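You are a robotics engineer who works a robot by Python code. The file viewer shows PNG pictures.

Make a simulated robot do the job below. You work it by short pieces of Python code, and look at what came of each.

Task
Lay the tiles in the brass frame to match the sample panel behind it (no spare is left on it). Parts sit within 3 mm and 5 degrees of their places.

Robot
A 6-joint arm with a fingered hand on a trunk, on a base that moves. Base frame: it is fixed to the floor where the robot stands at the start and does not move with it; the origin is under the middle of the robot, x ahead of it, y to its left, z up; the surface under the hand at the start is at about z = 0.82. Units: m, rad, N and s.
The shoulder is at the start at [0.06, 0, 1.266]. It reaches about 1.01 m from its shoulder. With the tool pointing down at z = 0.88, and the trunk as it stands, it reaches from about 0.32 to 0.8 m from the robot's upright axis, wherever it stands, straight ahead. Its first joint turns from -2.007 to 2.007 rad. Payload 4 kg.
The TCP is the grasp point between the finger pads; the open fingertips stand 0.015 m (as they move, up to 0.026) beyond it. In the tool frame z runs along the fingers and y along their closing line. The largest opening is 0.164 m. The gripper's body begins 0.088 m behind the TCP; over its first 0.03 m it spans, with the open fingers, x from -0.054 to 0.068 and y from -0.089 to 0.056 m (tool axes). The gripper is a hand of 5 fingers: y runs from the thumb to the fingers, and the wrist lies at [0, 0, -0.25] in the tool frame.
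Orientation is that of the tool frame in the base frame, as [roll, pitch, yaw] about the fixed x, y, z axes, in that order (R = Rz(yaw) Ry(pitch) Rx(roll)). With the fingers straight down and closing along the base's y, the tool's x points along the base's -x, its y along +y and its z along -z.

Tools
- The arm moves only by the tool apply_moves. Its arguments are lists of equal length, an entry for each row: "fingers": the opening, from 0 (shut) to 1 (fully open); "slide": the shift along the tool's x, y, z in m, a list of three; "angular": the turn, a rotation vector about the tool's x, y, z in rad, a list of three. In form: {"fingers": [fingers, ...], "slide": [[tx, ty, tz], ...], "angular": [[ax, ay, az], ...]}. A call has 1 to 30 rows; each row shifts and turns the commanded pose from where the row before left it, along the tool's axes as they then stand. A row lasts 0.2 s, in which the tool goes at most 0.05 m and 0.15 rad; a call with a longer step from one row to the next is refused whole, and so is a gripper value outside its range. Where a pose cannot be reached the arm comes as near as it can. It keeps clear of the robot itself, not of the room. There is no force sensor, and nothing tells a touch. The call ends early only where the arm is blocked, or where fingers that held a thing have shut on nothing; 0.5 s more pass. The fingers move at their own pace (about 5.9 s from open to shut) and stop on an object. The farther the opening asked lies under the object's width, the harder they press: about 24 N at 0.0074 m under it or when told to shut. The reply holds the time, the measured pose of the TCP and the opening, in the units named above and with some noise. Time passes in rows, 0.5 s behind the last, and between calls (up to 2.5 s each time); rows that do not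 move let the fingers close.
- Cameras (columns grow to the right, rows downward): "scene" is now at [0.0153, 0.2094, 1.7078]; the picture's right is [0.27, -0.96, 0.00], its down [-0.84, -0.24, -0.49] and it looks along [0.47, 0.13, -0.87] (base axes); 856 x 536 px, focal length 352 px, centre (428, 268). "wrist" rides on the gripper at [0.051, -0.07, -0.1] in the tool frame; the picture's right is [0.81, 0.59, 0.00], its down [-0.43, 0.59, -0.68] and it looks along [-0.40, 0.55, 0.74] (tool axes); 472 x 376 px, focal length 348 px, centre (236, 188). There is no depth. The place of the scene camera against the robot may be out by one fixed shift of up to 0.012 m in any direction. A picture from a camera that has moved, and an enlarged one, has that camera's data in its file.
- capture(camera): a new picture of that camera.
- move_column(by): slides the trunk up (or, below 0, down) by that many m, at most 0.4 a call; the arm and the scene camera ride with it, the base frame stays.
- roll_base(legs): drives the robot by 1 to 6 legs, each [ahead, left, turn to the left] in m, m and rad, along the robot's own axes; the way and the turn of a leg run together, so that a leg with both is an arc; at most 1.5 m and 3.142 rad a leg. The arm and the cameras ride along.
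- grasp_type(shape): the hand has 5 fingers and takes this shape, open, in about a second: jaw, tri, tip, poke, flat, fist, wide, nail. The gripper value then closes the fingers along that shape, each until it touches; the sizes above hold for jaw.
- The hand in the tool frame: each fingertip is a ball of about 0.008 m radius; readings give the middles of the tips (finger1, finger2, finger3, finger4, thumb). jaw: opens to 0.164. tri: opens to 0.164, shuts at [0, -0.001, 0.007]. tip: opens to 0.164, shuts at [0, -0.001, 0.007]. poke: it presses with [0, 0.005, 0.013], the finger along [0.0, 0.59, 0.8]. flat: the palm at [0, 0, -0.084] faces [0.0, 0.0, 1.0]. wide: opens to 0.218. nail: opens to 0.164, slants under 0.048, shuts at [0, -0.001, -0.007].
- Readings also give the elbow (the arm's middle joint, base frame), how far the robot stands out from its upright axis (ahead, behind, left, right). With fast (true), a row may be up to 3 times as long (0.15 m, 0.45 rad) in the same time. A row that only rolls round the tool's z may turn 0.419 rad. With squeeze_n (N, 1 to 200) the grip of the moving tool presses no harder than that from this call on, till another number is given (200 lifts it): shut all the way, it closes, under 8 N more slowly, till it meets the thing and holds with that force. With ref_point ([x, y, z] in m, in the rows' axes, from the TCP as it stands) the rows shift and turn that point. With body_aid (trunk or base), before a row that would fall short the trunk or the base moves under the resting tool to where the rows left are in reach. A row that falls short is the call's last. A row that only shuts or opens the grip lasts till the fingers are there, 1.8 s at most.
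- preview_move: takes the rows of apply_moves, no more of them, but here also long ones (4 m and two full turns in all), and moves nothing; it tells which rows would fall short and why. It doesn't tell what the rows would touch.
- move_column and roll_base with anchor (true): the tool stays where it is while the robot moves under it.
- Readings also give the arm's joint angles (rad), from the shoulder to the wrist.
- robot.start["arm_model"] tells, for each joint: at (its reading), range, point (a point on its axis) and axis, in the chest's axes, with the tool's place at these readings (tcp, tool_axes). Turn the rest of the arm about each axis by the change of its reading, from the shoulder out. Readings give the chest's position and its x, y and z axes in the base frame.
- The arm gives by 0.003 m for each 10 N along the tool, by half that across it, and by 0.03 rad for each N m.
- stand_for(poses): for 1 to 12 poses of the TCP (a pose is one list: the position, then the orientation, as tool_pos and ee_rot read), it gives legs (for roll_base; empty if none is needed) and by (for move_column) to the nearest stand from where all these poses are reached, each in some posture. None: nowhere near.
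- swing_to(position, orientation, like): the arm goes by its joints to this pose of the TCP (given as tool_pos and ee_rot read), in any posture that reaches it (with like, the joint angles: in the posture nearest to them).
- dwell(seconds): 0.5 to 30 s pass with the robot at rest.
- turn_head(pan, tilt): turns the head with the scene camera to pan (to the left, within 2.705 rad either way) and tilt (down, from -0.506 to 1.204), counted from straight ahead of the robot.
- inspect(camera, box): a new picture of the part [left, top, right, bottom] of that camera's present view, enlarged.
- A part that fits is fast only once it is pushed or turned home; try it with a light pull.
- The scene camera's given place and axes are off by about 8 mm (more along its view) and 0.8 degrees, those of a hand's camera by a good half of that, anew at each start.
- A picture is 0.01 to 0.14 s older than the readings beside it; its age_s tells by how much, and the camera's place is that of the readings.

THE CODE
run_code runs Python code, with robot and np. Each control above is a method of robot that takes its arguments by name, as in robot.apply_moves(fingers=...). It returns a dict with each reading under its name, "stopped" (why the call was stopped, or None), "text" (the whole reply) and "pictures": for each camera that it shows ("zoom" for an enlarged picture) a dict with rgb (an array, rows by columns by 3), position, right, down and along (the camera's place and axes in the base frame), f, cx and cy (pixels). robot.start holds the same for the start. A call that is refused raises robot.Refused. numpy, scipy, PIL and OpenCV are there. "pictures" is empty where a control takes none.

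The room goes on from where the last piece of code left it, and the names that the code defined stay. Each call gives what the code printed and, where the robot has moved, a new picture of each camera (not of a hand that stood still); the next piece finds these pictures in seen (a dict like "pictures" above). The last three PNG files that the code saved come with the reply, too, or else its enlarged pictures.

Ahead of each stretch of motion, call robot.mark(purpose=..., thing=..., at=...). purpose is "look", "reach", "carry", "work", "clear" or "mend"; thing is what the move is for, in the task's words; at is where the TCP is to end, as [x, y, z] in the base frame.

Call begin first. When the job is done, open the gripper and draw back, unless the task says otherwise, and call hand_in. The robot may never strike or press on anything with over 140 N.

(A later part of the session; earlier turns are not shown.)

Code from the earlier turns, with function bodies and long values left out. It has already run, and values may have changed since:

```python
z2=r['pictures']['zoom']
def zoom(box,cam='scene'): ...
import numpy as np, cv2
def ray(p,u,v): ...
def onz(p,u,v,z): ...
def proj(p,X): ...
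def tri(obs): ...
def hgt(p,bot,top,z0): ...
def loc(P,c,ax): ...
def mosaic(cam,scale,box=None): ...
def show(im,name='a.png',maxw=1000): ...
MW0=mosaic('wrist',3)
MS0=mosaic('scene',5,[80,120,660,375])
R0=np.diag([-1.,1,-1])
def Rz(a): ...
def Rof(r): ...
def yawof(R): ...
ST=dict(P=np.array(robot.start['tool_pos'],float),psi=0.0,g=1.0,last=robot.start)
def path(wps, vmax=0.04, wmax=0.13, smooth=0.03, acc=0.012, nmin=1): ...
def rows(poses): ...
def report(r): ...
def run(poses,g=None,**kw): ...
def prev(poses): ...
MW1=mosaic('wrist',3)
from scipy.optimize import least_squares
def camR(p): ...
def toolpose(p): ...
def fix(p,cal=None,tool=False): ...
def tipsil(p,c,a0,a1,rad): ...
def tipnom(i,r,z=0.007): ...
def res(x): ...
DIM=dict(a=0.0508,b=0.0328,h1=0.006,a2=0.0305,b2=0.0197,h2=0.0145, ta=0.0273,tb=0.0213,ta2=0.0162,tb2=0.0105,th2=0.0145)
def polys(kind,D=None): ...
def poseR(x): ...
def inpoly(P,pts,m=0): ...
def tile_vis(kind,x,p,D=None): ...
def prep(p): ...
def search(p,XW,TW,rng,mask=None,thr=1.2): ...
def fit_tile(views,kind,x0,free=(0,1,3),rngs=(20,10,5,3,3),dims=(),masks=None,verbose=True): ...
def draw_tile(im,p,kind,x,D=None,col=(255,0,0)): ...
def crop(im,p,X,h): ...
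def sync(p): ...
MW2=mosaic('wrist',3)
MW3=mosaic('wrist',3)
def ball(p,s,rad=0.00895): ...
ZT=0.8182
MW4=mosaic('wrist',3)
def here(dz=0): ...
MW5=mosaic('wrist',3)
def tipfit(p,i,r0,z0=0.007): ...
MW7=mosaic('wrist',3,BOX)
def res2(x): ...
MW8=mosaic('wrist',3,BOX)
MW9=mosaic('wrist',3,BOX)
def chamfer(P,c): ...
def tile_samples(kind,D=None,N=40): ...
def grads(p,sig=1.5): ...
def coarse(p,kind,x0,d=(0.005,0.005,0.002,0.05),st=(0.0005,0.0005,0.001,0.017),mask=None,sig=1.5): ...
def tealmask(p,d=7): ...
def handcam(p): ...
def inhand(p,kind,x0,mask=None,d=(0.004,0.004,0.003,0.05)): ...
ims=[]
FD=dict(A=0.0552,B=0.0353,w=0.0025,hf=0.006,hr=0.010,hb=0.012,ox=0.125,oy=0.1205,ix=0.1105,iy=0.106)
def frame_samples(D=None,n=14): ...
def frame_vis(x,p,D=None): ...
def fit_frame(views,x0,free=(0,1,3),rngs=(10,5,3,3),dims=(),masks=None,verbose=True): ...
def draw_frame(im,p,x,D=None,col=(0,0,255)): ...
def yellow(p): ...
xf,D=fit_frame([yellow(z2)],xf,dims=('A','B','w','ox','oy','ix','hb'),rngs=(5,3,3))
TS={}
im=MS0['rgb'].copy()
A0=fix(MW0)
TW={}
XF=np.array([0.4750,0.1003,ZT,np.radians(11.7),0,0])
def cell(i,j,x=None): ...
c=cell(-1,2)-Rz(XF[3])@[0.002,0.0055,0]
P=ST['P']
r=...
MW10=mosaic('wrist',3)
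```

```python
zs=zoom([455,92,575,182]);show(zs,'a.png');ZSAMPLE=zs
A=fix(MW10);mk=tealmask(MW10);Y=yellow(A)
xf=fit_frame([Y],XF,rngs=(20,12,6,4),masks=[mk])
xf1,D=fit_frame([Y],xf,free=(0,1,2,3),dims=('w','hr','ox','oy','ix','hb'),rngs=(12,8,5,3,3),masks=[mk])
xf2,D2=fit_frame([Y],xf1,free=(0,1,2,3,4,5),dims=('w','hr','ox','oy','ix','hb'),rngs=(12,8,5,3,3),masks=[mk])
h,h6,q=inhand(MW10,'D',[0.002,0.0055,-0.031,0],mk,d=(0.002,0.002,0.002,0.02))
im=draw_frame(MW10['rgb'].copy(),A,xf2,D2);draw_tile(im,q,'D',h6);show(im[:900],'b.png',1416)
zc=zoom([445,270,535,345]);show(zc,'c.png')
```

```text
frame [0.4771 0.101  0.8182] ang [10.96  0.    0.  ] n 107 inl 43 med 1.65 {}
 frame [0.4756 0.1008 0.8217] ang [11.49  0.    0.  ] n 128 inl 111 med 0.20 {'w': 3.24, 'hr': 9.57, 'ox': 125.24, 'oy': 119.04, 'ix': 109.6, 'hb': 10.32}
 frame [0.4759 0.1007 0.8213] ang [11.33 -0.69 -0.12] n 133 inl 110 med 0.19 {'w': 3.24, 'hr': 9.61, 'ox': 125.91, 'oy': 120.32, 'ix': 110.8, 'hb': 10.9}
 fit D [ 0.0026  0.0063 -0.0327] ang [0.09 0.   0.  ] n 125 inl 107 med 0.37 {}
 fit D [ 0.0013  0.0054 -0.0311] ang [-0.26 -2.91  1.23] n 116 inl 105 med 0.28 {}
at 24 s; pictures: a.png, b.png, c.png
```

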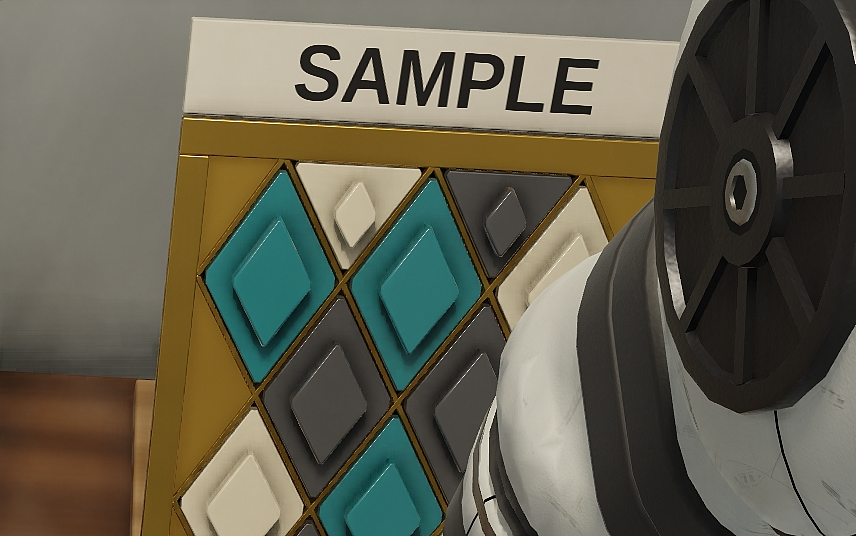

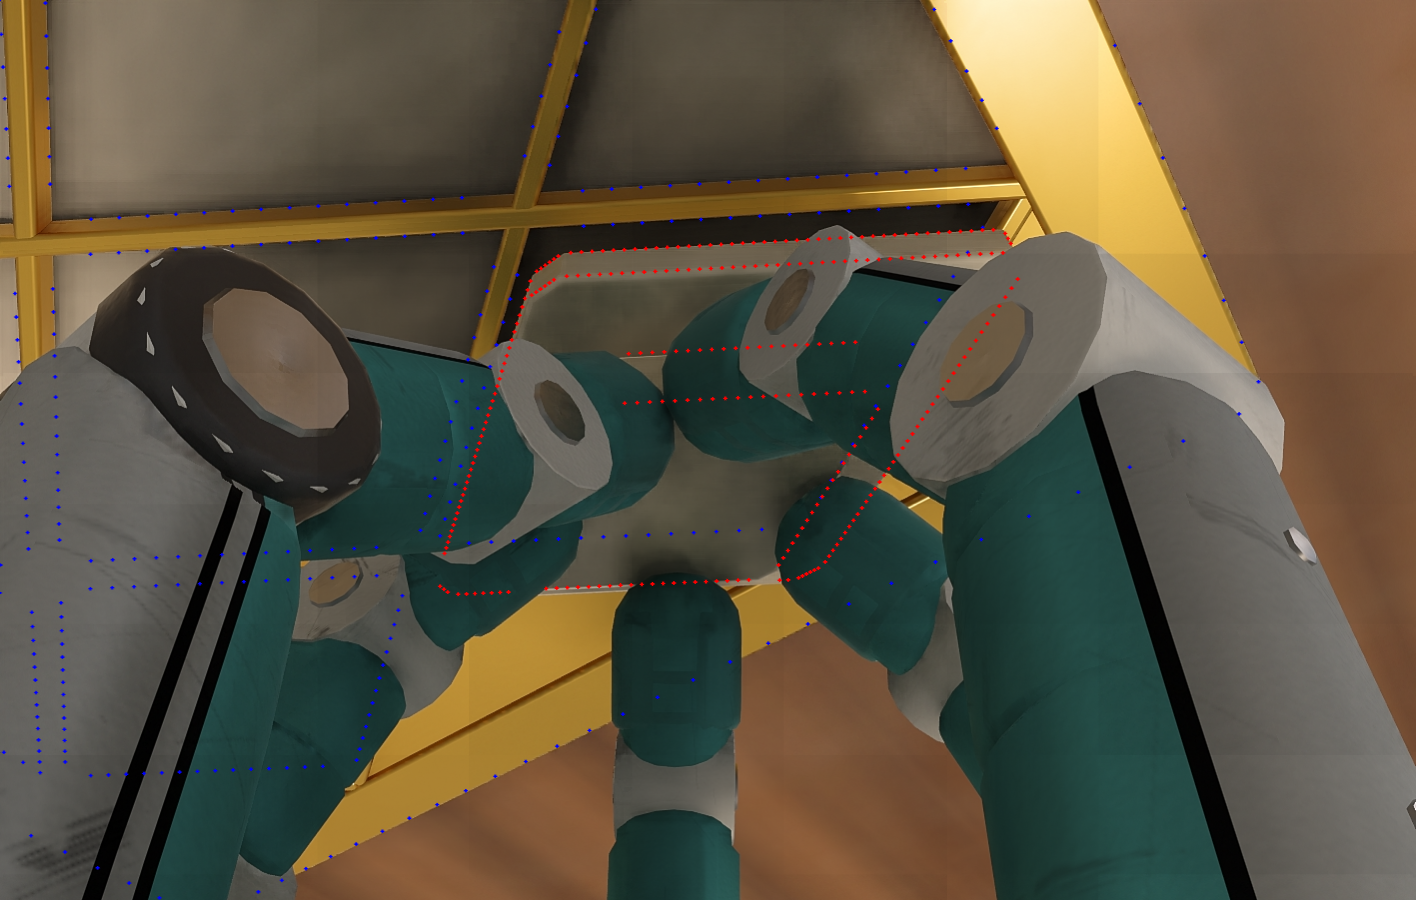

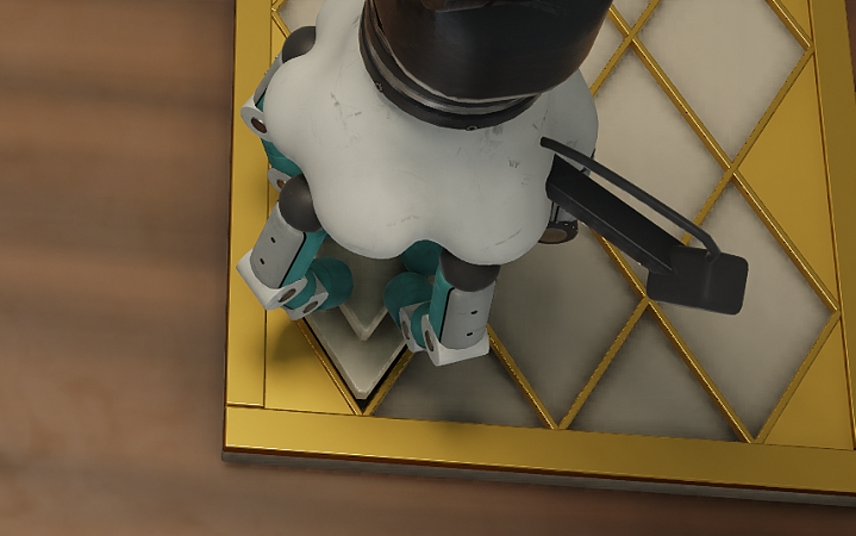

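```python
FD.update(A=0.055,B=0.035,w=0.003,hf=0.010,hr=0.0137,hb=0.0147,ox=0.1245,oy=0.1195,ix=0.1095)
def strip(p): return {k:v for k,v in p.items() if k in('rgb','position','right','down','along','f','cx','cy')}
def incoords(p,x):
    q=dict(p);R=poseR(x);q['position']=R.T@(p['position']-x[:3])
    for k in('right','down','along'): q[k]=R.T@p[k]
    return q
_fs=frame_samples
def frame_samples(D=None,n=24): return _fs(D,n)
xs0,D=fit_frame([yellow(z2)],[0.473-0.006,0.1107+0.001,0.8275,0.201],free=(0,1,2,3),dims=('w','ox','oy','ix','hb','B'),rngs=(8,5,3,3))
xs1,D=fit_frame([yellow(z2)],xs0,free=(0,1,2,3,4,5),dims=('w','ox','oy','ix','hb'),rngs=(8,5,3,3))
xf1,D=fit_frame([Y],[0.4745,0.1005,0.819,0.2],free=(0,1,2,3),dims=('w','hr','ox','oy','ix'),rngs=(12,8,5,3,3),masks=[mk])
xf2,D=fit_frame([Y],xf1,free=(0,1,2,3,4,5),dims=('w','hr','ox','oy','ix'),rngs=(12,8,5,3,3),masks=[mk])
print(toolpose(MW10))
xsc=fit_frame([yellow(zc)],xs0,free=(0,1,3))
for xf in (xf1,xf2):
    Wf=incoords(A,xf);Sf=incoords(zc,xsc)
    P,R=toolpose(MW10);t0=poseR(xf).T@(P+R@R0@h[:3]-xf[:3])
    t=fit_tile([Wf,Sf],'D',[*t0,0],free=(0,1,2,3),rngs=(6,4,3),masks=[mk,tealmask(zc)])
    t6=fit_tile([Wf,Sf],'D',t,free=(0,1,2,3,4,5),rngs=(8,6,4,3),masks=[mk,tealmask(zc)])
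    print('in hand',R0@R.T@(poseR(xf)@t6[:3]+xf[:3]-P))
im=draw_tile(zc['rgb'].copy(),Sf,'D',t6);show(cv2.resize(im[220:450,230:520],None,fx=3,fy=3,interpolation=cv2.INTER_CUBIC),'a.png')
im=draw_tile(MW10['rgb'].copy(),Wf,'D',t6);show(im[150:650,420:1100],'b.png')
```

```text
frame [0.4675 0.1119 0.8268] ang [11.53  0.    0.  ] n 1182 inl 1182 med 0.19 {'w': 2.63, 'ox': 124.98, 'oy': 120.09, 'ix': 108.67, 'hb': 14.36, 'B': 35.09}
 frame [0.4658 0.1123 0.8299] ang [11.51  0.26  0.51] n 1181 inl 1181 med 0.10 {'w': 2.61, 'ox': 124.86, 'oy': 119.76, 'ix': 108.79, 'hb': 14.74}
 frame [0.4745 0.1006 0.8192] ang [11.4  0.   0. ] n 204 inl 175 med 0.30 {'w': 3.21, 'hr': 13.44, 'ox': 124.19, 'oy': 117.37, 'ix': 109.22}
 frame [0.4743 0.1005 0.8193] ang [11.49 -0.13  0.3 ] n 203 inl 178 med 0.23 {'w': 3.19, 'hr': 13.45, 'ox': 123.95, 'oy': 117.59, 'ix': 109.02}
(array([0.4056, 0.1533, 0.8683]), array([[-0.9804, -0.1971, -0.0051],
       [-0.1971,  0.9804, -0.0048],
       [ 0.006 , -0.0037, -1.    ]]))
 frame [0.4674 0.1118 0.8268] ang [11.51  0.    0.  ] n 569 inl 435 med 0.46 {}
 fit D [-0.0545  0.0715  0.0164] ang [-0.09  0.    0.  ] n 237 inl 174 med 0.53 {}
 fit D [-0.0557  0.0706  0.0176] ang [-0.73 -3.4   0.76] n 219 inl 177 med 0.24 {}
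in hand [ 0.0016  0.0054 -0.0315]
 fit D [-0.0545  0.0715  0.0164] ang [-0.06  0.    0.  ] n 238 inl 173 med 0.48 {}
 fit D [-0.0557  0.0707  0.0176] ang [-0.61 -3.16  0.88] n 219 inl 182 med 0.30 {}
in hand [ 0.0014  0.0054 -0.0313]
at 24 s; pictures: a.png, b.png
```

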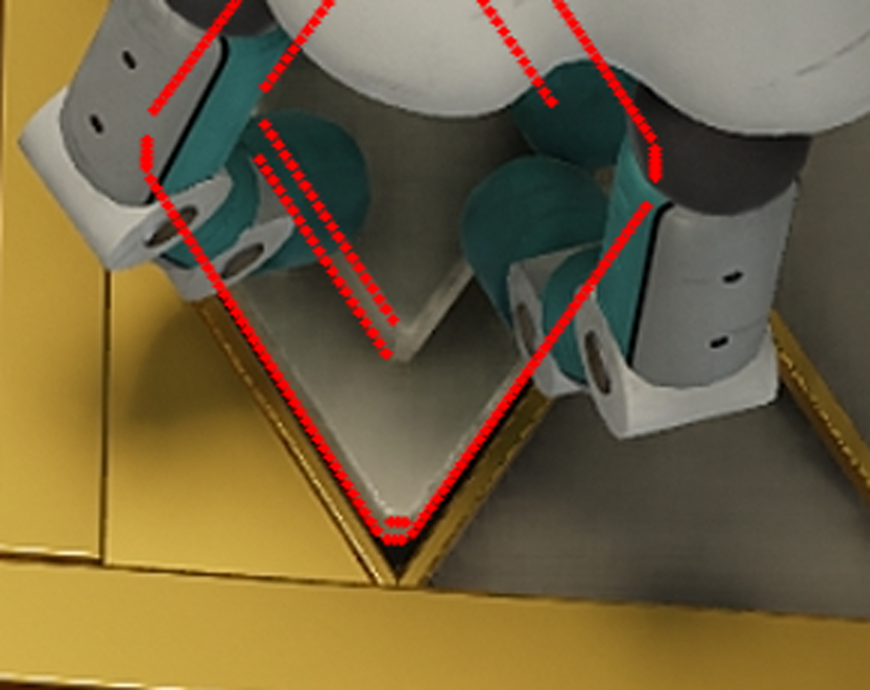

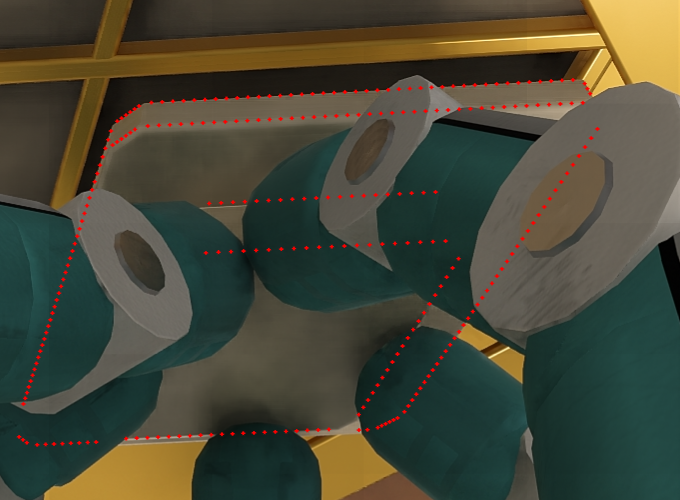

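```python
FD.update(hr=0.0136,ix=0.109,oy=0.119)
XF=np.array([0.4745,0.1006,0.8192,np.radians(11.45),0,0]);XS=xsc.copy()
def shifted(d,dpsi=0):
    p=np.array(here());p[:3]+=Rz(XF[3])@d;p[3]+=dpsi;return p
r=run([shifted([0.0005,-0.0008,-0.001],0.008),shifted([0.0005,-0.0008,-0.003],0.008),shifted([0.0005,-0.0008,-0.0055],0.008),shifted([0.0005,-0.0008,-0.0075],0.008)],0.0)
FB=[0,0,472,250]
def measure(kind,h0,scene=True,mask='teal',d=(0.002,0.002,0.002,0.035),fmask=None):
    global M,Wf,t4,t6,h,h6
    M=mosaic('wrist',3,FB);A=fix(M);mk=tealmask(M) if isinstance(mask,str) else mask;Y=yellow(A)
    xf=fit_frame([Y],XF,rngs=(14,8,5),masks=[mk],verbose=False);xf=fit_frame([Y],xf,free=(0,1,2,3),rngs=(6,4,3),masks=[mk])
    h,h6,q=inhand(M,kind,h0,mk,d=d)
    P,R=toolpose(M);Wf=incoords(A,xf);out=[]
    for hh in (h,h6):
        Rt=poseR(xf).T@R@R0@poseR(hh);t=poseR(xf).T@(P+R@R0@hh[:3]-xf[:3])
        out.append(np.r_[t,np.arctan2(Rt[1,0],Rt[0,0]),-Rt[1,2],Rt[0,2]]);print('IN FRAME mm',(t*1000).round(2),'deg',np.degrees(out[-1][3:]).round(2))
    t4,t6=out;print('tool',P,'tcp in frame',(poseR(xf).T@(P-xf[:3])*1000).round(2))
    im=draw_frame(M['rgb'].copy(),A,xf);draw_tile(im,q,kind,h6);show(im[:680,200:1200],'a.png')
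    if scene:
        u,v=proj(seen['scene'],P+[0,0.011,-0.03]);show(zoom([u-40,v-25,u+40,v+25]),'b.png')
    return xf
xf=measure('D',[0.0015,0.0054,-0.031,0])
```

```text
t 24.7 stop None pos [0.4054 0.1537 0.8616] cmd [0.406  0.1521 0.8615] psi 0.2066 cmd 0.2122 zax [-0.002  -0.0051 -1.    ] open 0.027
 q [-0.417, 0.728, 0.0, 2.227, -0.003, 0.188, -1.358] chest [0.0019, 0.0007, 1.2666]
 frame [0.4728 0.0998 0.8204] ang [11.22  0.    0.  ] n 105 inl 73 med 0.74 {}
 fit D [-0.0009  0.0036 -0.0282] ang [-0.33  0.    0.  ] n 137 inl 121 med 0.28 {}
 fit D [-0.0021  0.0039 -0.0279] ang [2.09 1.99 5.01] n 115 inl 98 med 0.25 {}
IN FRAME mm [-55.48  68.97  14.47] deg [ 0.35 -0.17  0.2 ]
IN FRAME mm [-56.63  69.3   14.7 ] deg [2.84 1.77 5.23]
tool [0.4067 0.1535 0.863 ] tcp in frame [-54.39  65.51  42.65]
at 25 s; pictures: scene, wrist, a.png, b.png
```

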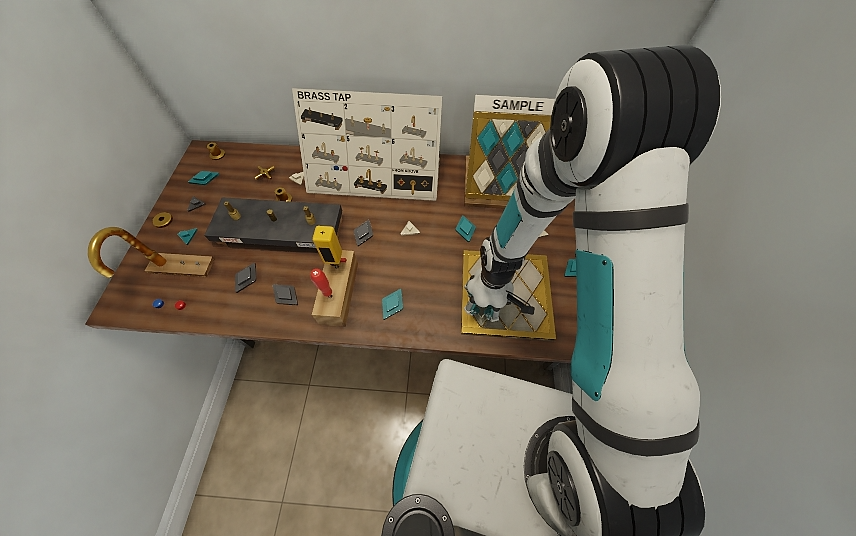

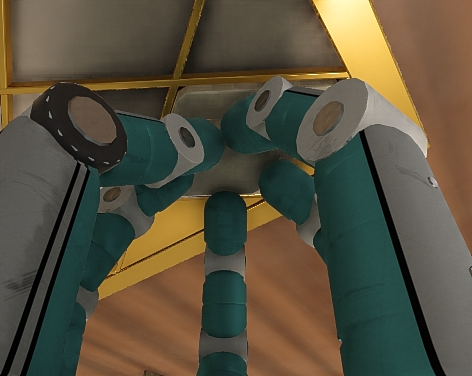

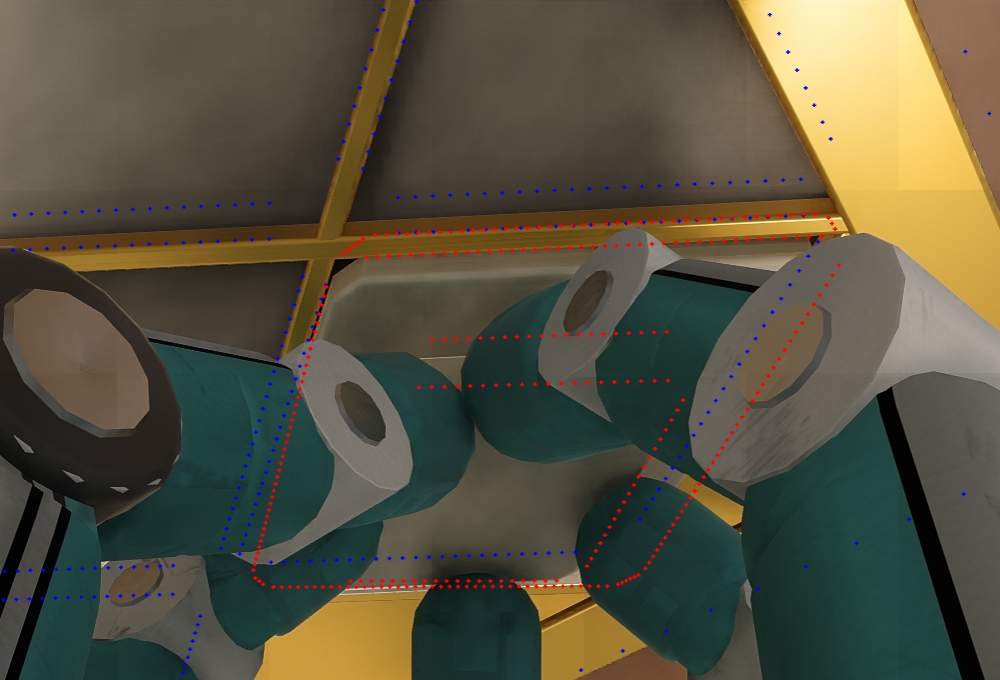

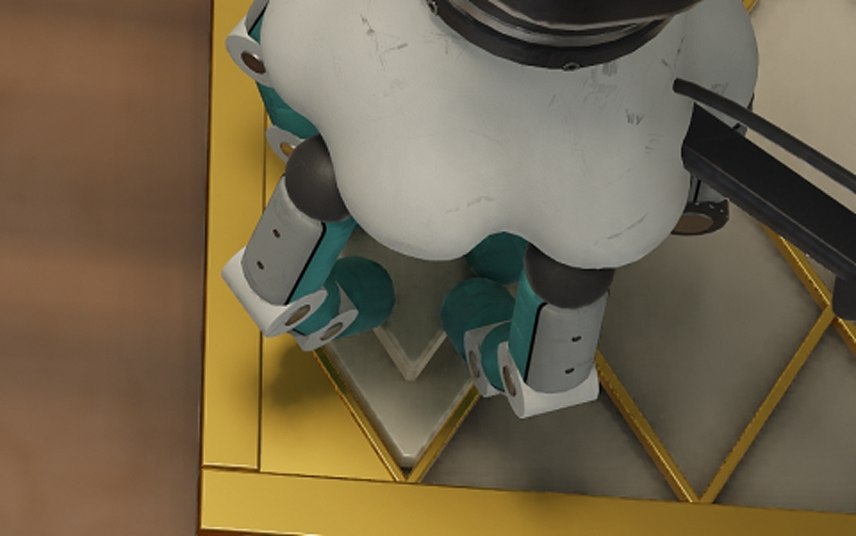

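```python
PLACED={}
def cellpose(i,j):
    a=i*FD['A'] if abs(i)<2 else np.sign(i)*(2*FD['A']-0.0228)
    return np.array([a,j*FD['B'],FD['hf'],np.pi if i==2 else 0,0,0])
def occluded(X,c,kind,t,m=0.0003):
    R=poseR(t);Xl=(X-t[:3])@R;cl=R.T@(c-t[:3]);V=cl-Xl;P,B,h1,h2=polys(kind);o=np.zeros(len(X),bool)
    for Q,zs in((P,np.linspace(0,h1,4)),(B,np.linspace(h1,h2,4))):
        for z in zs:
            s=(z-Xl[:,2])/V[:,2];o|=(s>0)&inpoly(Q,Xl+V*s[:,None],m)
    return o
EXTRA=[]
def frame_vis(x,p,D=None):
    X,T,Nn,lab=frame_samples(D);c=poseR(x).T@(p['position']-x[:3]);V=c-X;V/=np.linalg.norm(V,axis=1)[:,None];f=(V*Nn).sum(1)
    w=np.where(lab%2==0,f<=0,f>0)*np.where(lab==3,0.0,np.where(lab>=2,0.4,1.0))
    for (i,j) in PLACED: w[occluded(X,c,'D' if abs(i)<2 else 'T',cellpose(i,j),0.0008)]=0
    for k,t in EXTRA: w[occluded(X,c,k,t,0.0003)]=0
    return w
def psearch(p,XW,TW,NW,rng,mask=None,thr=2.0):
    im=prep(p)[...,0];uv=proj(p,XW);t=proj(p,XW+TW*0.001)-uv;t/=np.linalg.norm(t,axis=1)[:,None];n=np.c_[t[:,1],-t[:,0]]
    n*=np.sign(((proj(p,XW+NW*0.001)-uv)*n).sum(1))[:,None]
    ss=np.arange(-rng-1,rng+1.01,0.5);prof=0
    for k in (-3,-1.5,0,1.5,3):
        G=uv[:,None]+n[:,None]*ss[None,:,None]+t[:,None]*k-0.5
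        prof=prof+cv2.remap(im,G[...,0].astype(np.float32),G[...,1].astype(np.float32),cv2.INTER_LINEAR,borderMode=cv2.BORDER_REPLICATE)/5
    g=prof[:,:-2]-prof[:,2:];ss=ss[1:-1]
    i=np.argmax(g*np.exp(-0.5*(ss/rng)**2),1);ic=np.clip(i,1,len(ss)-2);k=np.arange(len(uv))
    a,b,c=g[k,ic-1],g[k,ic],g[k,ic+1];d=ss[ic]+0.5*np.clip(0.5*(a-c)/np.minimum(a-2*b+c,-1e-6),-1,1)
    H,W=im.shape[:2];ok=(i==ic)&(b>thr)&(uv[:,0]>3)&(uv[:,0]<W-3)&(uv[:,1]>3)&(uv[:,1]<H-3)&((XW-p['position'])@p['along']>0.02)
    if mask is not None: ok&=mask[np.clip(uv[:,1].astype(int),0,H-1),np.clip(uv[:,0].astype(int),0,W-1)]==0
    return uv+n*d[:,None],n,ok
def fit_frame(views,x0,free=(0,1,3),rngs=(10,5,3,3),dims=(),masks=None,verbose=True,tiltsig=None):
    x=np.r_[x0,np.zeros(6-len(x0))].astype(float);D=dict(FD);free=list(free);masks=masks or [None]*len(views)
    for rng in rngs:
        X,T,Nn,lab=frame_samples(D);R=poseR(x);obs=[]
        for p,m in zip(views,masks):
            w=frame_vis(x,p,D);e,n,ok=psearch(p,X@R.T+x[:3],T@R.T,Nn@R.T,rng,m);ok&=w>0;obs.append((p,e[ok],n[ok],ok,w[ok]))
        def f(v):
            y=x.copy();y[free]=v[:len(free)];DD=dict(D);DD.update(zip(dims,v[len(free):]))
            XX=(frame_samples(DD)[0] if dims else X)@poseR(y).T+y[:3]
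            return np.concatenate([((proj(p,XX[ok])-e)*n).sum(1)*w for p,e,n,ok,w in obs]+[[(DD[k]-FD[k])*100 for k in dims]]+([np.repeat(y[4:6],16)/tiltsig/4] if tiltsig else []))
        so=least_squares(f,np.r_[x[free],[D[k] for k in dims]],loss='cauchy',f_scale=max(rng/5,0.7),x_scale=0.001)
        x[free]=so.x[:len(free)];D.update(zip(dims,so.x[len(free):]))
    if verbose: print(' frame',x[:3],'ang',np.degrees(x[3:]).round(2),'n',len(so.fun),'inl',int((np.abs(so.fun)<1.2).sum()),'med %.2f'%np.median(np.abs(so.fun)),{k:round(float(D[k])*1000,2) for k in dims})
    return (x,D) if dims else x
def locate_frame(M,mk):
    Y=yellow(strip(fix(M)))
    xf=fit_frame([Y],XF,rngs=(35,20,10),masks=[mk],verbose=False);xf=fit_frame([Y],xf,free=(0,1,2,3),rngs=(14,8,4),masks=[mk],verbose=False)
    return fit_frame([Y],xf,free=(0,1,2,3,4,5),rngs=(4,3),masks=[mk],tiltsig=0.002)
def toframe(M,xf,hh):
    P,R=toolpose(M);Rt=poseR(xf).T@R@R0@poseR(hh);t=poseR(xf).T@(P+R@R0@hh[:3]-xf[:3])
    return np.r_[t,np.arctan2(Rt[1,0]-Rt[0,1],Rt[0,0]+Rt[1,1]),-Rt[1,2],Rt[0,2]]
def pp(n,t): print(n,'mm',(t[:3]*1000).round(2),'deg',np.degrees(t[3:]).round(2))
MW11=M;hh=np.array([0.0015,0.0054,-0.0313,-0.007,-0.037,0.007])
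for p in (MW10,MW11):
    EXTRA[:]=[('D',toframe(p,XF,hh))]
    xf=locate_frame(p,tealmask(p));pp('tile',toframe(p,xf,hh));pp('tcp',toframe(p,xf,np.zeros(6)))
im=draw_frame(M['rgb'].copy(),fix(M),xf);draw_tile(im,handcam(M),'D',hh);show(im[:680,200:1200],'a.png')
```

```text
frame [0.4747 0.1006 0.8186] ang [11.34 -0.18  0.08] n 224 inl 196 med 0.50 {}
tile mm [-56.16  70.54  18.54] deg [-0.37 -2.17  0.63]
tcp mm [-57.53  65.16  49.85] deg [ 0.02 -0.05  0.23]
 frame [0.4754 0.1024 0.8205] ang [11.45 -0.14 -0.21] n 184 inl 160 med 0.35 {}
tile mm [-55.77  69.03  11.64] deg [ 0.06 -2.11  0.77]
tcp mm [-57.02  63.61  42.94] deg [0.45 0.01 0.38]
at 25 s; pictures: a.png
```

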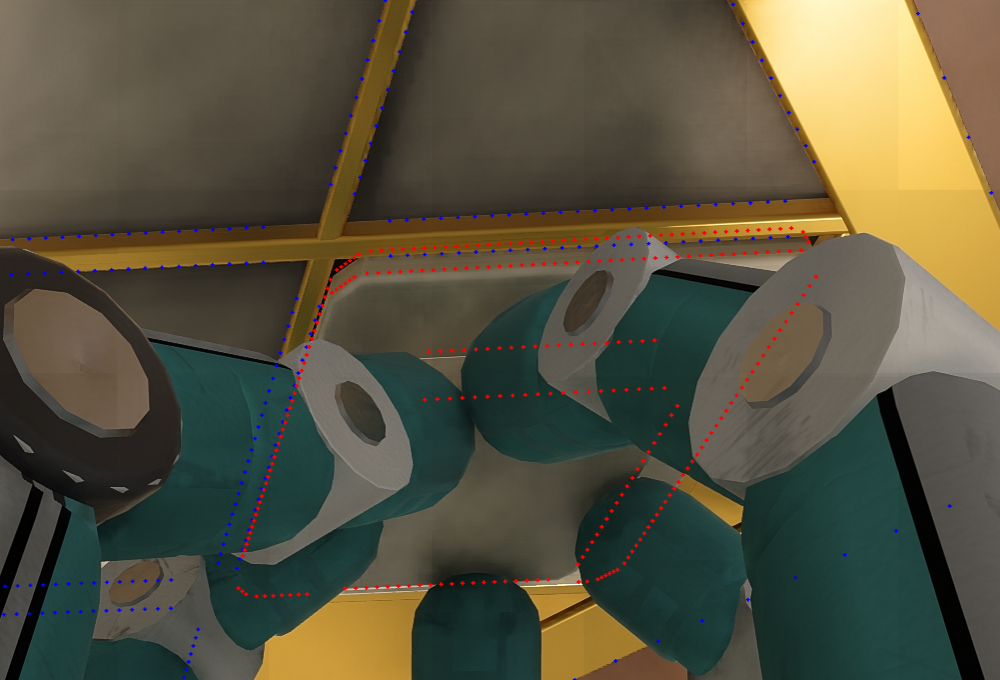

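```python
p=shifted([0.0003,0.0005,-0.0018]);r=run([p,p],[0.0,0.36])
PLACED[(-1,2)]='W1';EXTRA[:]=[]
M=MW12=mosaic('wrist',3);mk=tealmask(M);xf=locate_frame(M,mk);Wf=incoords(fix(M),xf)
_tv=tile_vis;SEATED=[False]
def tile_vis(kind,x,p,D=None):
    w=_tv(kind,x,p,D)
    if SEATED[0]: w[tile_samples(kind,D)[3]//10==0]=0
    return w
SEATED[0]=True
t=fit_tile([Wf],'D',cellpose(-1,2),rngs=(8,5,3),masks=[mk]);t=fit_tile([Wf],'D',t,free=(0,1,2,3),rngs=(5,3),masks=[mk]);t6=fit_tile([Wf],'D',t,free=(0,1,2,3,4,5),rngs=(5,3),masks=[mk])
pp('tcp',toframe(M,xf,np.zeros(6)))
im=draw_frame(M['rgb'].copy(),fix(M),xf);draw_tile(im,Wf,'D',t);show(im[:700,200:1200],'a.png');SEATED[0]=False
```

```text
t 25.8 stop None pos [0.4048 0.1538 0.8611] cmd [0.4062 0.1526 0.8597] psi 0.2066 cmd 0.2122 zax [-0.004  -0.0055 -1.    ] open 0.0584
 q [-0.419, 0.735, 0.0, 2.224, -0.005, 0.187, -1.354] chest [0.0018, 0.0006, 1.2666]
 frame [0.4747 0.1035 0.8197] ang [11.56  0.07  0.15] n 161 inl 127 med 0.32 {}
 fit D [-0.0556  0.0708  0.01  ] ang [0.01 0.   0.  ] n 179 inl 141 med 0.65 {}
 fit D [-0.0559  0.0699  0.0113] ang [-0.17  0.    0.  ] n 179 inl 162 med 0.36 {}
 fit D [-0.0557  0.0706  0.0102] ang [-0.77  0.4  -1.13] n 184 inl 178 med 0.18 {}
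tcp mm [-57.19  64.14  41.49] deg [ 0.33 -0.15  0.17]
at 26 s; pictures: scene, wrist, a.png
```

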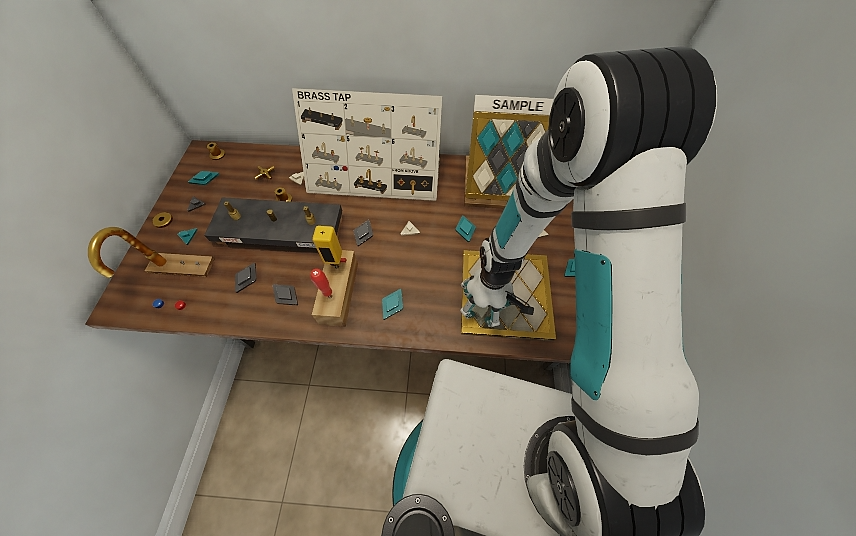

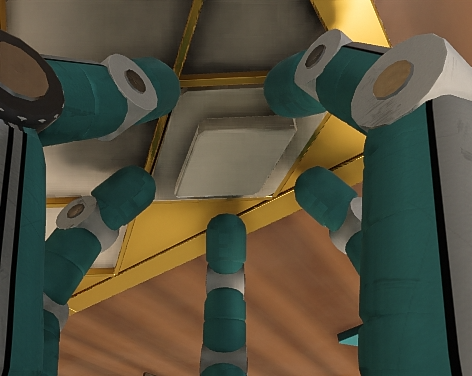

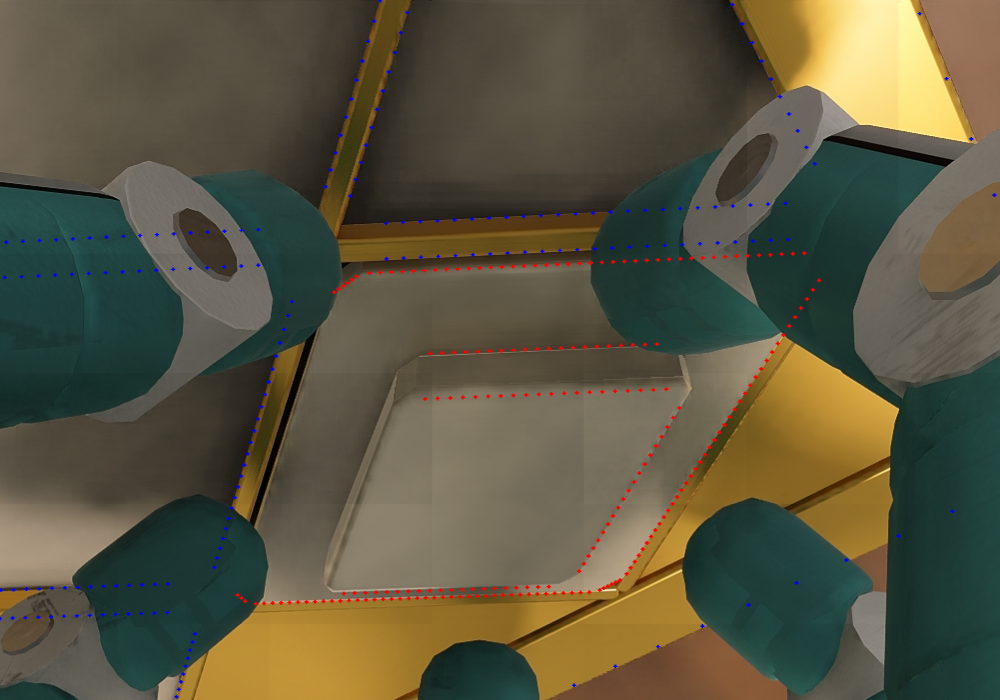

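```python
def polymask(base,polys,d=9):
    m=base.copy()
    for P in polys: cv2.fillPoly(m,[np.array(P,np.int32)],1)
    return cv2.dilate(m,np.ones((d,d),np.uint8))
b=tealmask(MW1,3)
MASK_OPEN=polymask(b,[[(0,80),(110,150),(300,185),(340,155),(385,172),(470,300),(400,378),(330,422),(130,436),(135,720),(165,640),(270,585),(355,700),(200,960),(170,1128),(0,1128)],[(890,240),(960,105),(1020,82),(1065,120),(1165,138),(1310,92),(1416,170),(1416,1128),(1080,1128),(1085,820),(988,700),(1055,590),(1095,590),(1105,400),(985,338)],[(615,780),(738,780),(745,1128),(595,1128)]],7)
b=tealmask(MW10,3)
MASK_D=polymask(b,[[(0,390),(90,320),(160,245),(260,252),(345,328),(475,355),(520,338),(560,352),(612,470),(465,650),(460,685),(300,890),(290,1128),(0,1128)],[(738,350),(790,252),(840,223),(885,257),(985,265),(1060,228),(1110,248),(1290,400),(1416,700),(1416,1128),(960,1128),(890,680),(945,560),(940,500),(885,460),(810,422)],[(612,730),(740,730),(745,1128),(595,1128)]],7)
ZG=0.8475;ZH=0.864
def handtilt(M):
    R=toolpose(M)[1];n=R0@R.T@[0,0,1];return [-n[1],n[0]]
def see_tile(kind,xw,mask=None,d=(0.008,0.008,0,0.07),img=True):
    global M
    M=mosaic('wrist',3,FB);q=handcam(M);mk=(MASK_OPEN if mask is None else mask)[:750]
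    v=Rz(-ST['psi'])@(np.array([xw[0],xw[1],ZT])-ST['P']);x0=np.r_[v,xw[3]-ST['psi'],handtilt(M)]
    x=coarse(q,kind,x0,d=d,mask=mk);x=fit_tile([q],kind,x,rngs=(6,4,3),masks=[mk]);x4=fit_tile([q],kind,x,free=(0,1,2,3),rngs=(6,4,3),masks=[mk])
    if img: show(draw_tile(M['rgb'].copy(),q,kind,x4)[:650,250:1150],'a.png')
    return x4
def goto_hover(xw,psi,thing,off=0.005,zt=0.90,via=(),g=0.36,dry=False):
    t=np.array([xw[0],xw[1],0])-Rz(psi)@[0,off,0];P=ST['P']
    w=[[P[0],P[1],zt,ST['psi']]]+list(via)+[[t[0],t[1],zt,psi],[t[0],t[1],ZH,psi]]
    ps=path(w,smooth=0.05);txt=prev(ps);print(len(ps),txt.split('fingertips')[0])
    if dry or not txt.startswith('every row'): return ps
    robot.mark(purpose='reach',thing=thing,at=[float(t[0]),float(t[1]),ZG])
    return run(ps,g)
r=goto_hover(TW['T2'],TW['T2'][3],'teal diamond tile')
x=see_tile('D',TW['T2'])
```

```text
11 every row is in reach

t 28.5 stop None pos [0.3597 0.388  0.8664] cmd [0.3592 0.3848 0.864 ] psi -0.1656 cmd -0.1637 zax [-0.0027  0.0021 -1.    ] open 0.0583
 q [-0.909, 0.841, 0.0, 1.887, 0.009, 0.412, -0.503] chest [0.0013, 0.0034, 1.2665]
 fit D [-0.0008  0.0025 -0.0458] ang [-0.2  -0.14 -0.14] n 142 inl 122 med 0.12 {}
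 fit D [-0.0001  0.003  -0.0478] ang [-0.22 -0.14 -0.14] n 227 inl 218 med 0.15 {}
at 28 s; pictures: scene, wrist, a.png
```

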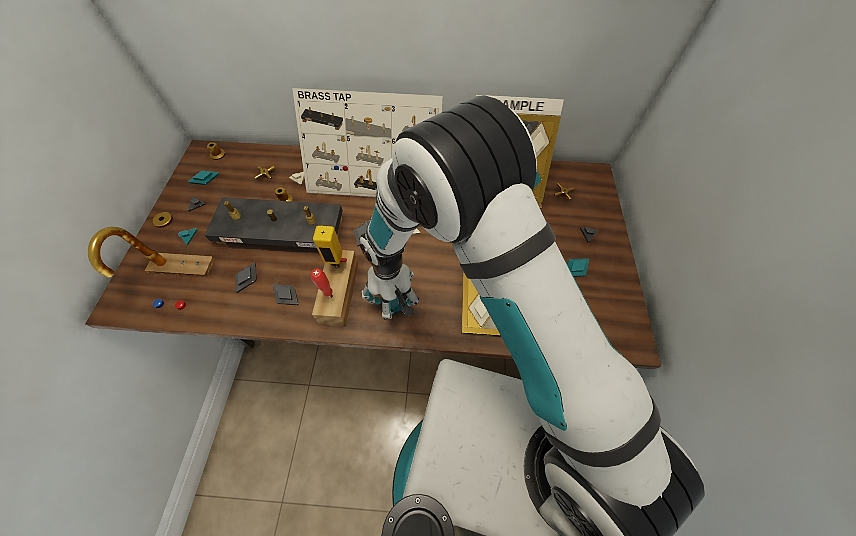

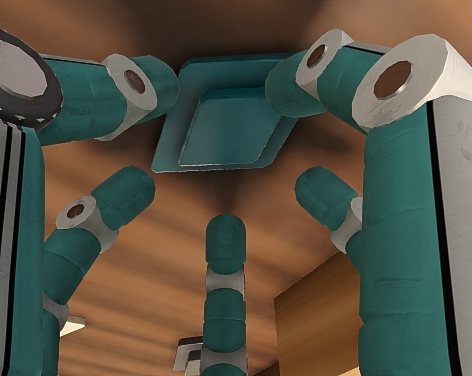

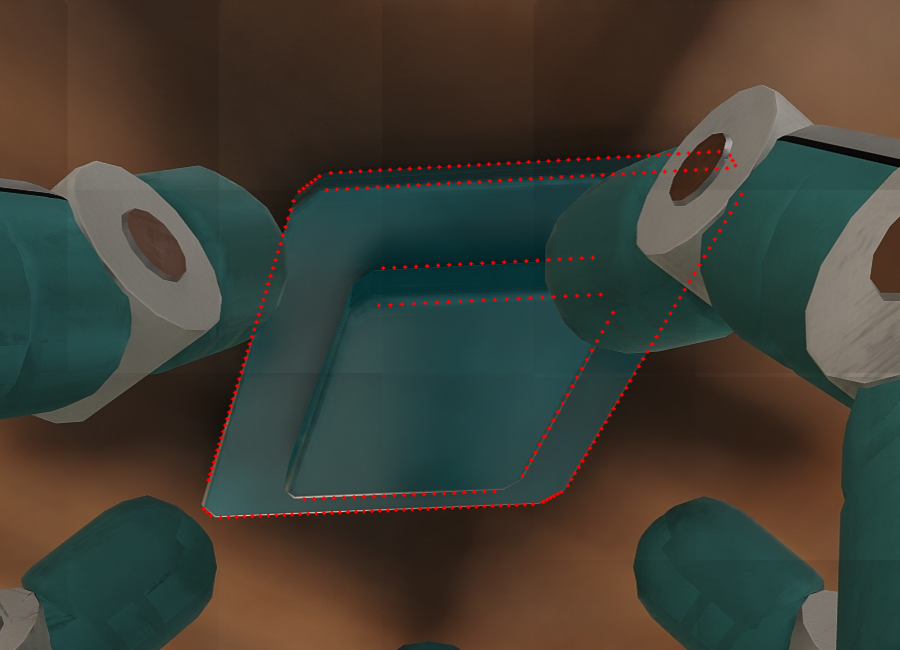

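```python
def grasp(kind,x,off=(0,0.005),zrel=-0.0285,sq=10,mask=None):
    global M
    psi=ST['psi']+x[3];Rt=toolpose(M)[1]@R0;Rt=Rz(ST['psi']-yawof(toolpose(M)[1]))@Rt
    t=ST['P']+Rt@x[:3]-Rz(psi)@[off[0],off[1],zrel];z0=ST['P'][2]
    ps=[[t[0],t[1],z0+(t[2]-z0)*s,psi] for s in (0.2,0.55,0.85,1.0,1.0)]
    r=run(ps,[ST['g']]*4+[0.0],squeeze_n=sq);print(r['fingertips'])
    M=mosaic('wrist',3,FB);mk=(MASK_D if mask is None else mask)[:750]
    h,h6,q=inhand(M,kind,[off[0],off[1],zrel-0.0015,0],mk,d=(0.003,0.003,0.002,0.05))
    show(draw_tile(M['rgb'].copy(),q,kind,h)[100:700,350:1100],'a.png');return h
hg=grasp('D',x)
```

```text
t 31.7 stop None pos [0.3591 0.3854 0.849 ] cmd [0.3586 0.3829 0.8447] psi -0.1746 cmd -0.1676 zax [-0.0012  0.0049 -1.    ] open 0.0296
 q [-0.906, 0.885, 0.0, 1.873, 0.009, 0.38, -0.499] chest [0.0014, 0.0021, 1.2671]
[[0.0191, -0.0092, 0.0061], [0.0129, 0.0181, 0.0042], [-0.0123, 0.0167, 0.0048], [-0.019, -0.0088, 0.0053], [-0.0008, -0.0147, 0.0031]]
 fit D [ 0.0006  0.0043 -0.03  ] ang [-0.53  0.    0.  ] n 120 inl 113 med 0.25 {}
 fit D [ 0.0006  0.0043 -0.0299] ang [-0.62 -0.18 -0.09] n 119 inl 109 med 0.18 {}
at 32 s; pictures: scene, wrist, a.png
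```

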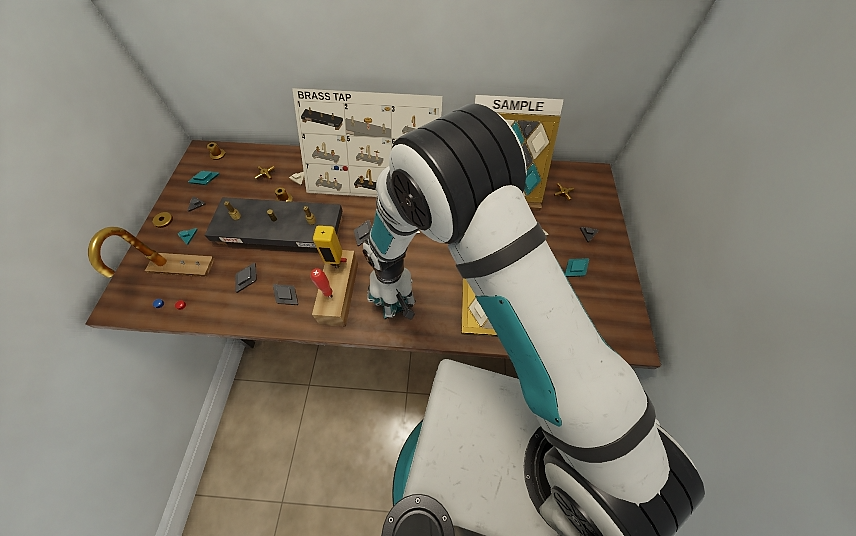

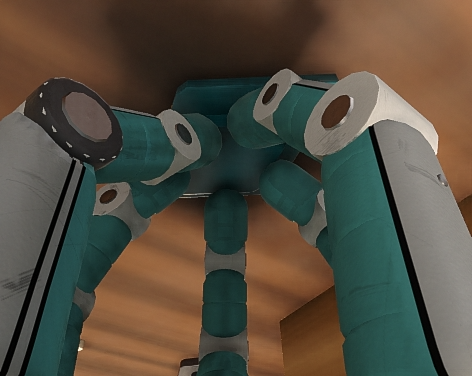

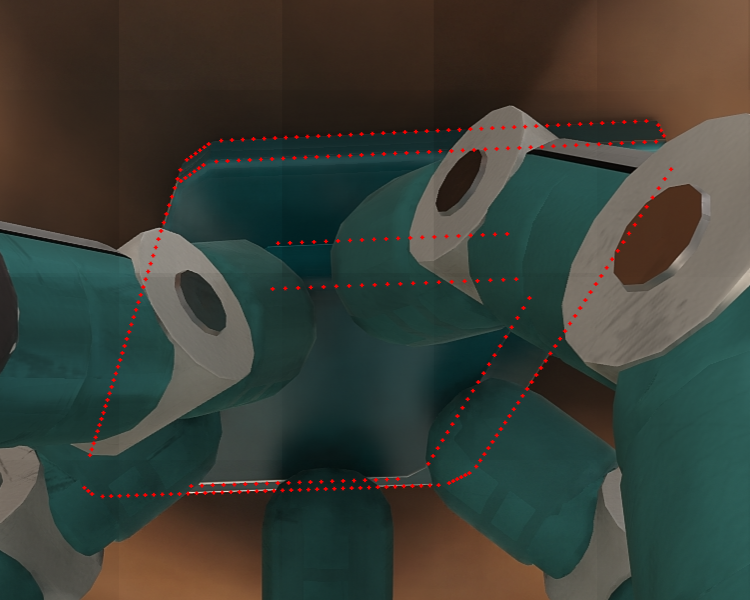

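```python
XC=np.array([0.4750,0.1011,0.8182,0.2,0,0]);PSI_OFF=0.005
def fit_hand(q,kind,hg,mk,x0=None,sig=0.0004):
    x=coarse(q,kind,(hg+[0,0,-0.001,0,0,0]) if x0 is None else x0,d=(0.001,0.001,0.002,0.02),st=(0.0005,0.0005,0.0005,0.01),mask=mk)
    b0=(hg[:3]+poseR(hg)@[0,0,0.013])[:2]
    for rng in (10,7,4,3,3):
        X,T,_,lab=tile_samples(kind);R=poseR(x);xv=x.copy();xv[4:]=0;w=tile_vis(kind,xv,q);w[w==0.4]=0.15
        e,n,ok=search(q,X@R.T+x[:3],T@R.T,rng,mk);ok&=w>0
        def f(y): return np.r_[((proj(q,X[ok]@poseR(y).T+y[:3])-e[ok])*n[ok]).sum(1)*w[ok],np.repeat(((y[:3]+poseR(y)@[0,0,0.013])[:2]-b0)/sig,25)/2.5,np.repeat(y[4:6]/0.04,25)/5]
        so=least_squares(f,x,loss='cauchy',f_scale=max(rng/4,1),x_scale=0.001);x=so.x
    k=ok.sum();pp('hand n %d inl %d'%(k,(np.abs(so.fun[:k])<1.2).sum()),x);return x
def carry(ij,hg,thing,psi=None,zt=0.895,via=(),zb=0.0185,dry=False,vmax=0.035):
    global CUR
    c=cellpose(*ij);CUR=dict(ij=ij,kind='D' if abs(ij[0])<2 else 'T',hg=hg,thing=thing)
    psi=(XC[3] if psi is None else psi)+PSI_OFF-hg[3]
    t=XC[:3]+Rz(XC[3])@[c[0],c[1],zb]-Rz(psi)@(hg[:3]+[0,0,-0.0013]);P=ST['P']
    lift=[here(d) for d in (0.003,0.008,0.016)]
    keep=ST['P'].copy();ST['P']=np.array(lift[-1][:3])
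    ps=path([[P[0],P[1],zt,ST['psi']]]+list(via)+[[t[0],t[1],min(zt,0.905),psi],[t[0],t[1],t[2],psi]],vmax=vmax,acc=0.009,smooth=0.04);ST['P']=keep
    ps=np.vstack([lift,ps[1:]]);txt=prev(ps);print(len(ps),txt.split('fingertips')[0])
    if dry or not txt.startswith('every row'): return ps
    robot.mark(purpose='carry',thing=thing,at=[float(t[0]),float(t[1]),float(t[2]-zb+0.010)])
    r=run(ps,0.0);print(r['fingertips']);return r
def measure(mask=None,x0=None,scene=False):
    global M,TF,HH,XFm
    kind=CUR['kind'];M=mosaic('wrist',3,[0,0,472,300]);q=handcam(M);mk=(MASK_D if mask is None else mask)[:900]
    HH=fit_hand(q,kind,CUR['hg'],mk,x0);EXTRA[:]=[(kind,toframe(M,XF,HH))]
    XFm=locate_frame(M,mk);TF=toframe(M,XFm,HH);pp('TILE',TF);e=TF-cellpose(*CUR['ij']);e[3]=(e[3]+np.pi/2)%np.pi-np.pi/2;pp('ERR',e)
    im=np.clip(255*(M['rgb']/255.)**0.7,0,255).astype(np.uint8);draw_frame(im,fix(M),XFm);draw_tile(im,q,kind,HH);show(im[:720,:1250],'a.png',1250);EXTRA[:]=[]
    if scene:
        S=robot.capture(camera='scene')['pictures']['scene'];u,v=proj(S,ST['P']+[0,0.011,-0.03]);show(zoom([u-40,v-25,u+40,v+25]),'b.png')
    return e
r=carry((-1,0),hg,'teal diamond tile');e=measure()
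```

```text
16 every row is in reach

t 35.3 stop None pos [0.4205 0.0884 0.8688] cmd [0.4215 0.0858 0.868 ] psi 0.2026 cmd 0.2142 zax [-0.0031 -0.     -1.    ] open 0.0287
 q [-0.236, 0.705, 0.0, 2.255, 0.007, 0.185, -1.546] chest [0.0026, 0.0019, 1.2652]
[[0.0175, -0.0092, 0.0049], [0.0133, 0.0187, 0.0046], [-0.0117, 0.0181, 0.0055], [-0.0184, -0.0093, 0.0047], [-0.0004, -0.0144, 0.0028]]
hand n 120 inl 110 mm [ -0.2    4.51 -30.82] deg [-0.36 -3.39  2.3 ]
 frame [0.4742 0.1029 0.8192] ang [11.62 -0.15 -0.13] n 281 inl 232 med 0.41 {}
TILE mm [-55.7    1.09  18.24] deg [-0.14 -3.22  2.57]
ERR mm [-0.7   1.09  8.24] deg [-0.14 -3.22  2.57]
at 35 s; pictures: scene, wrist, a.png
```

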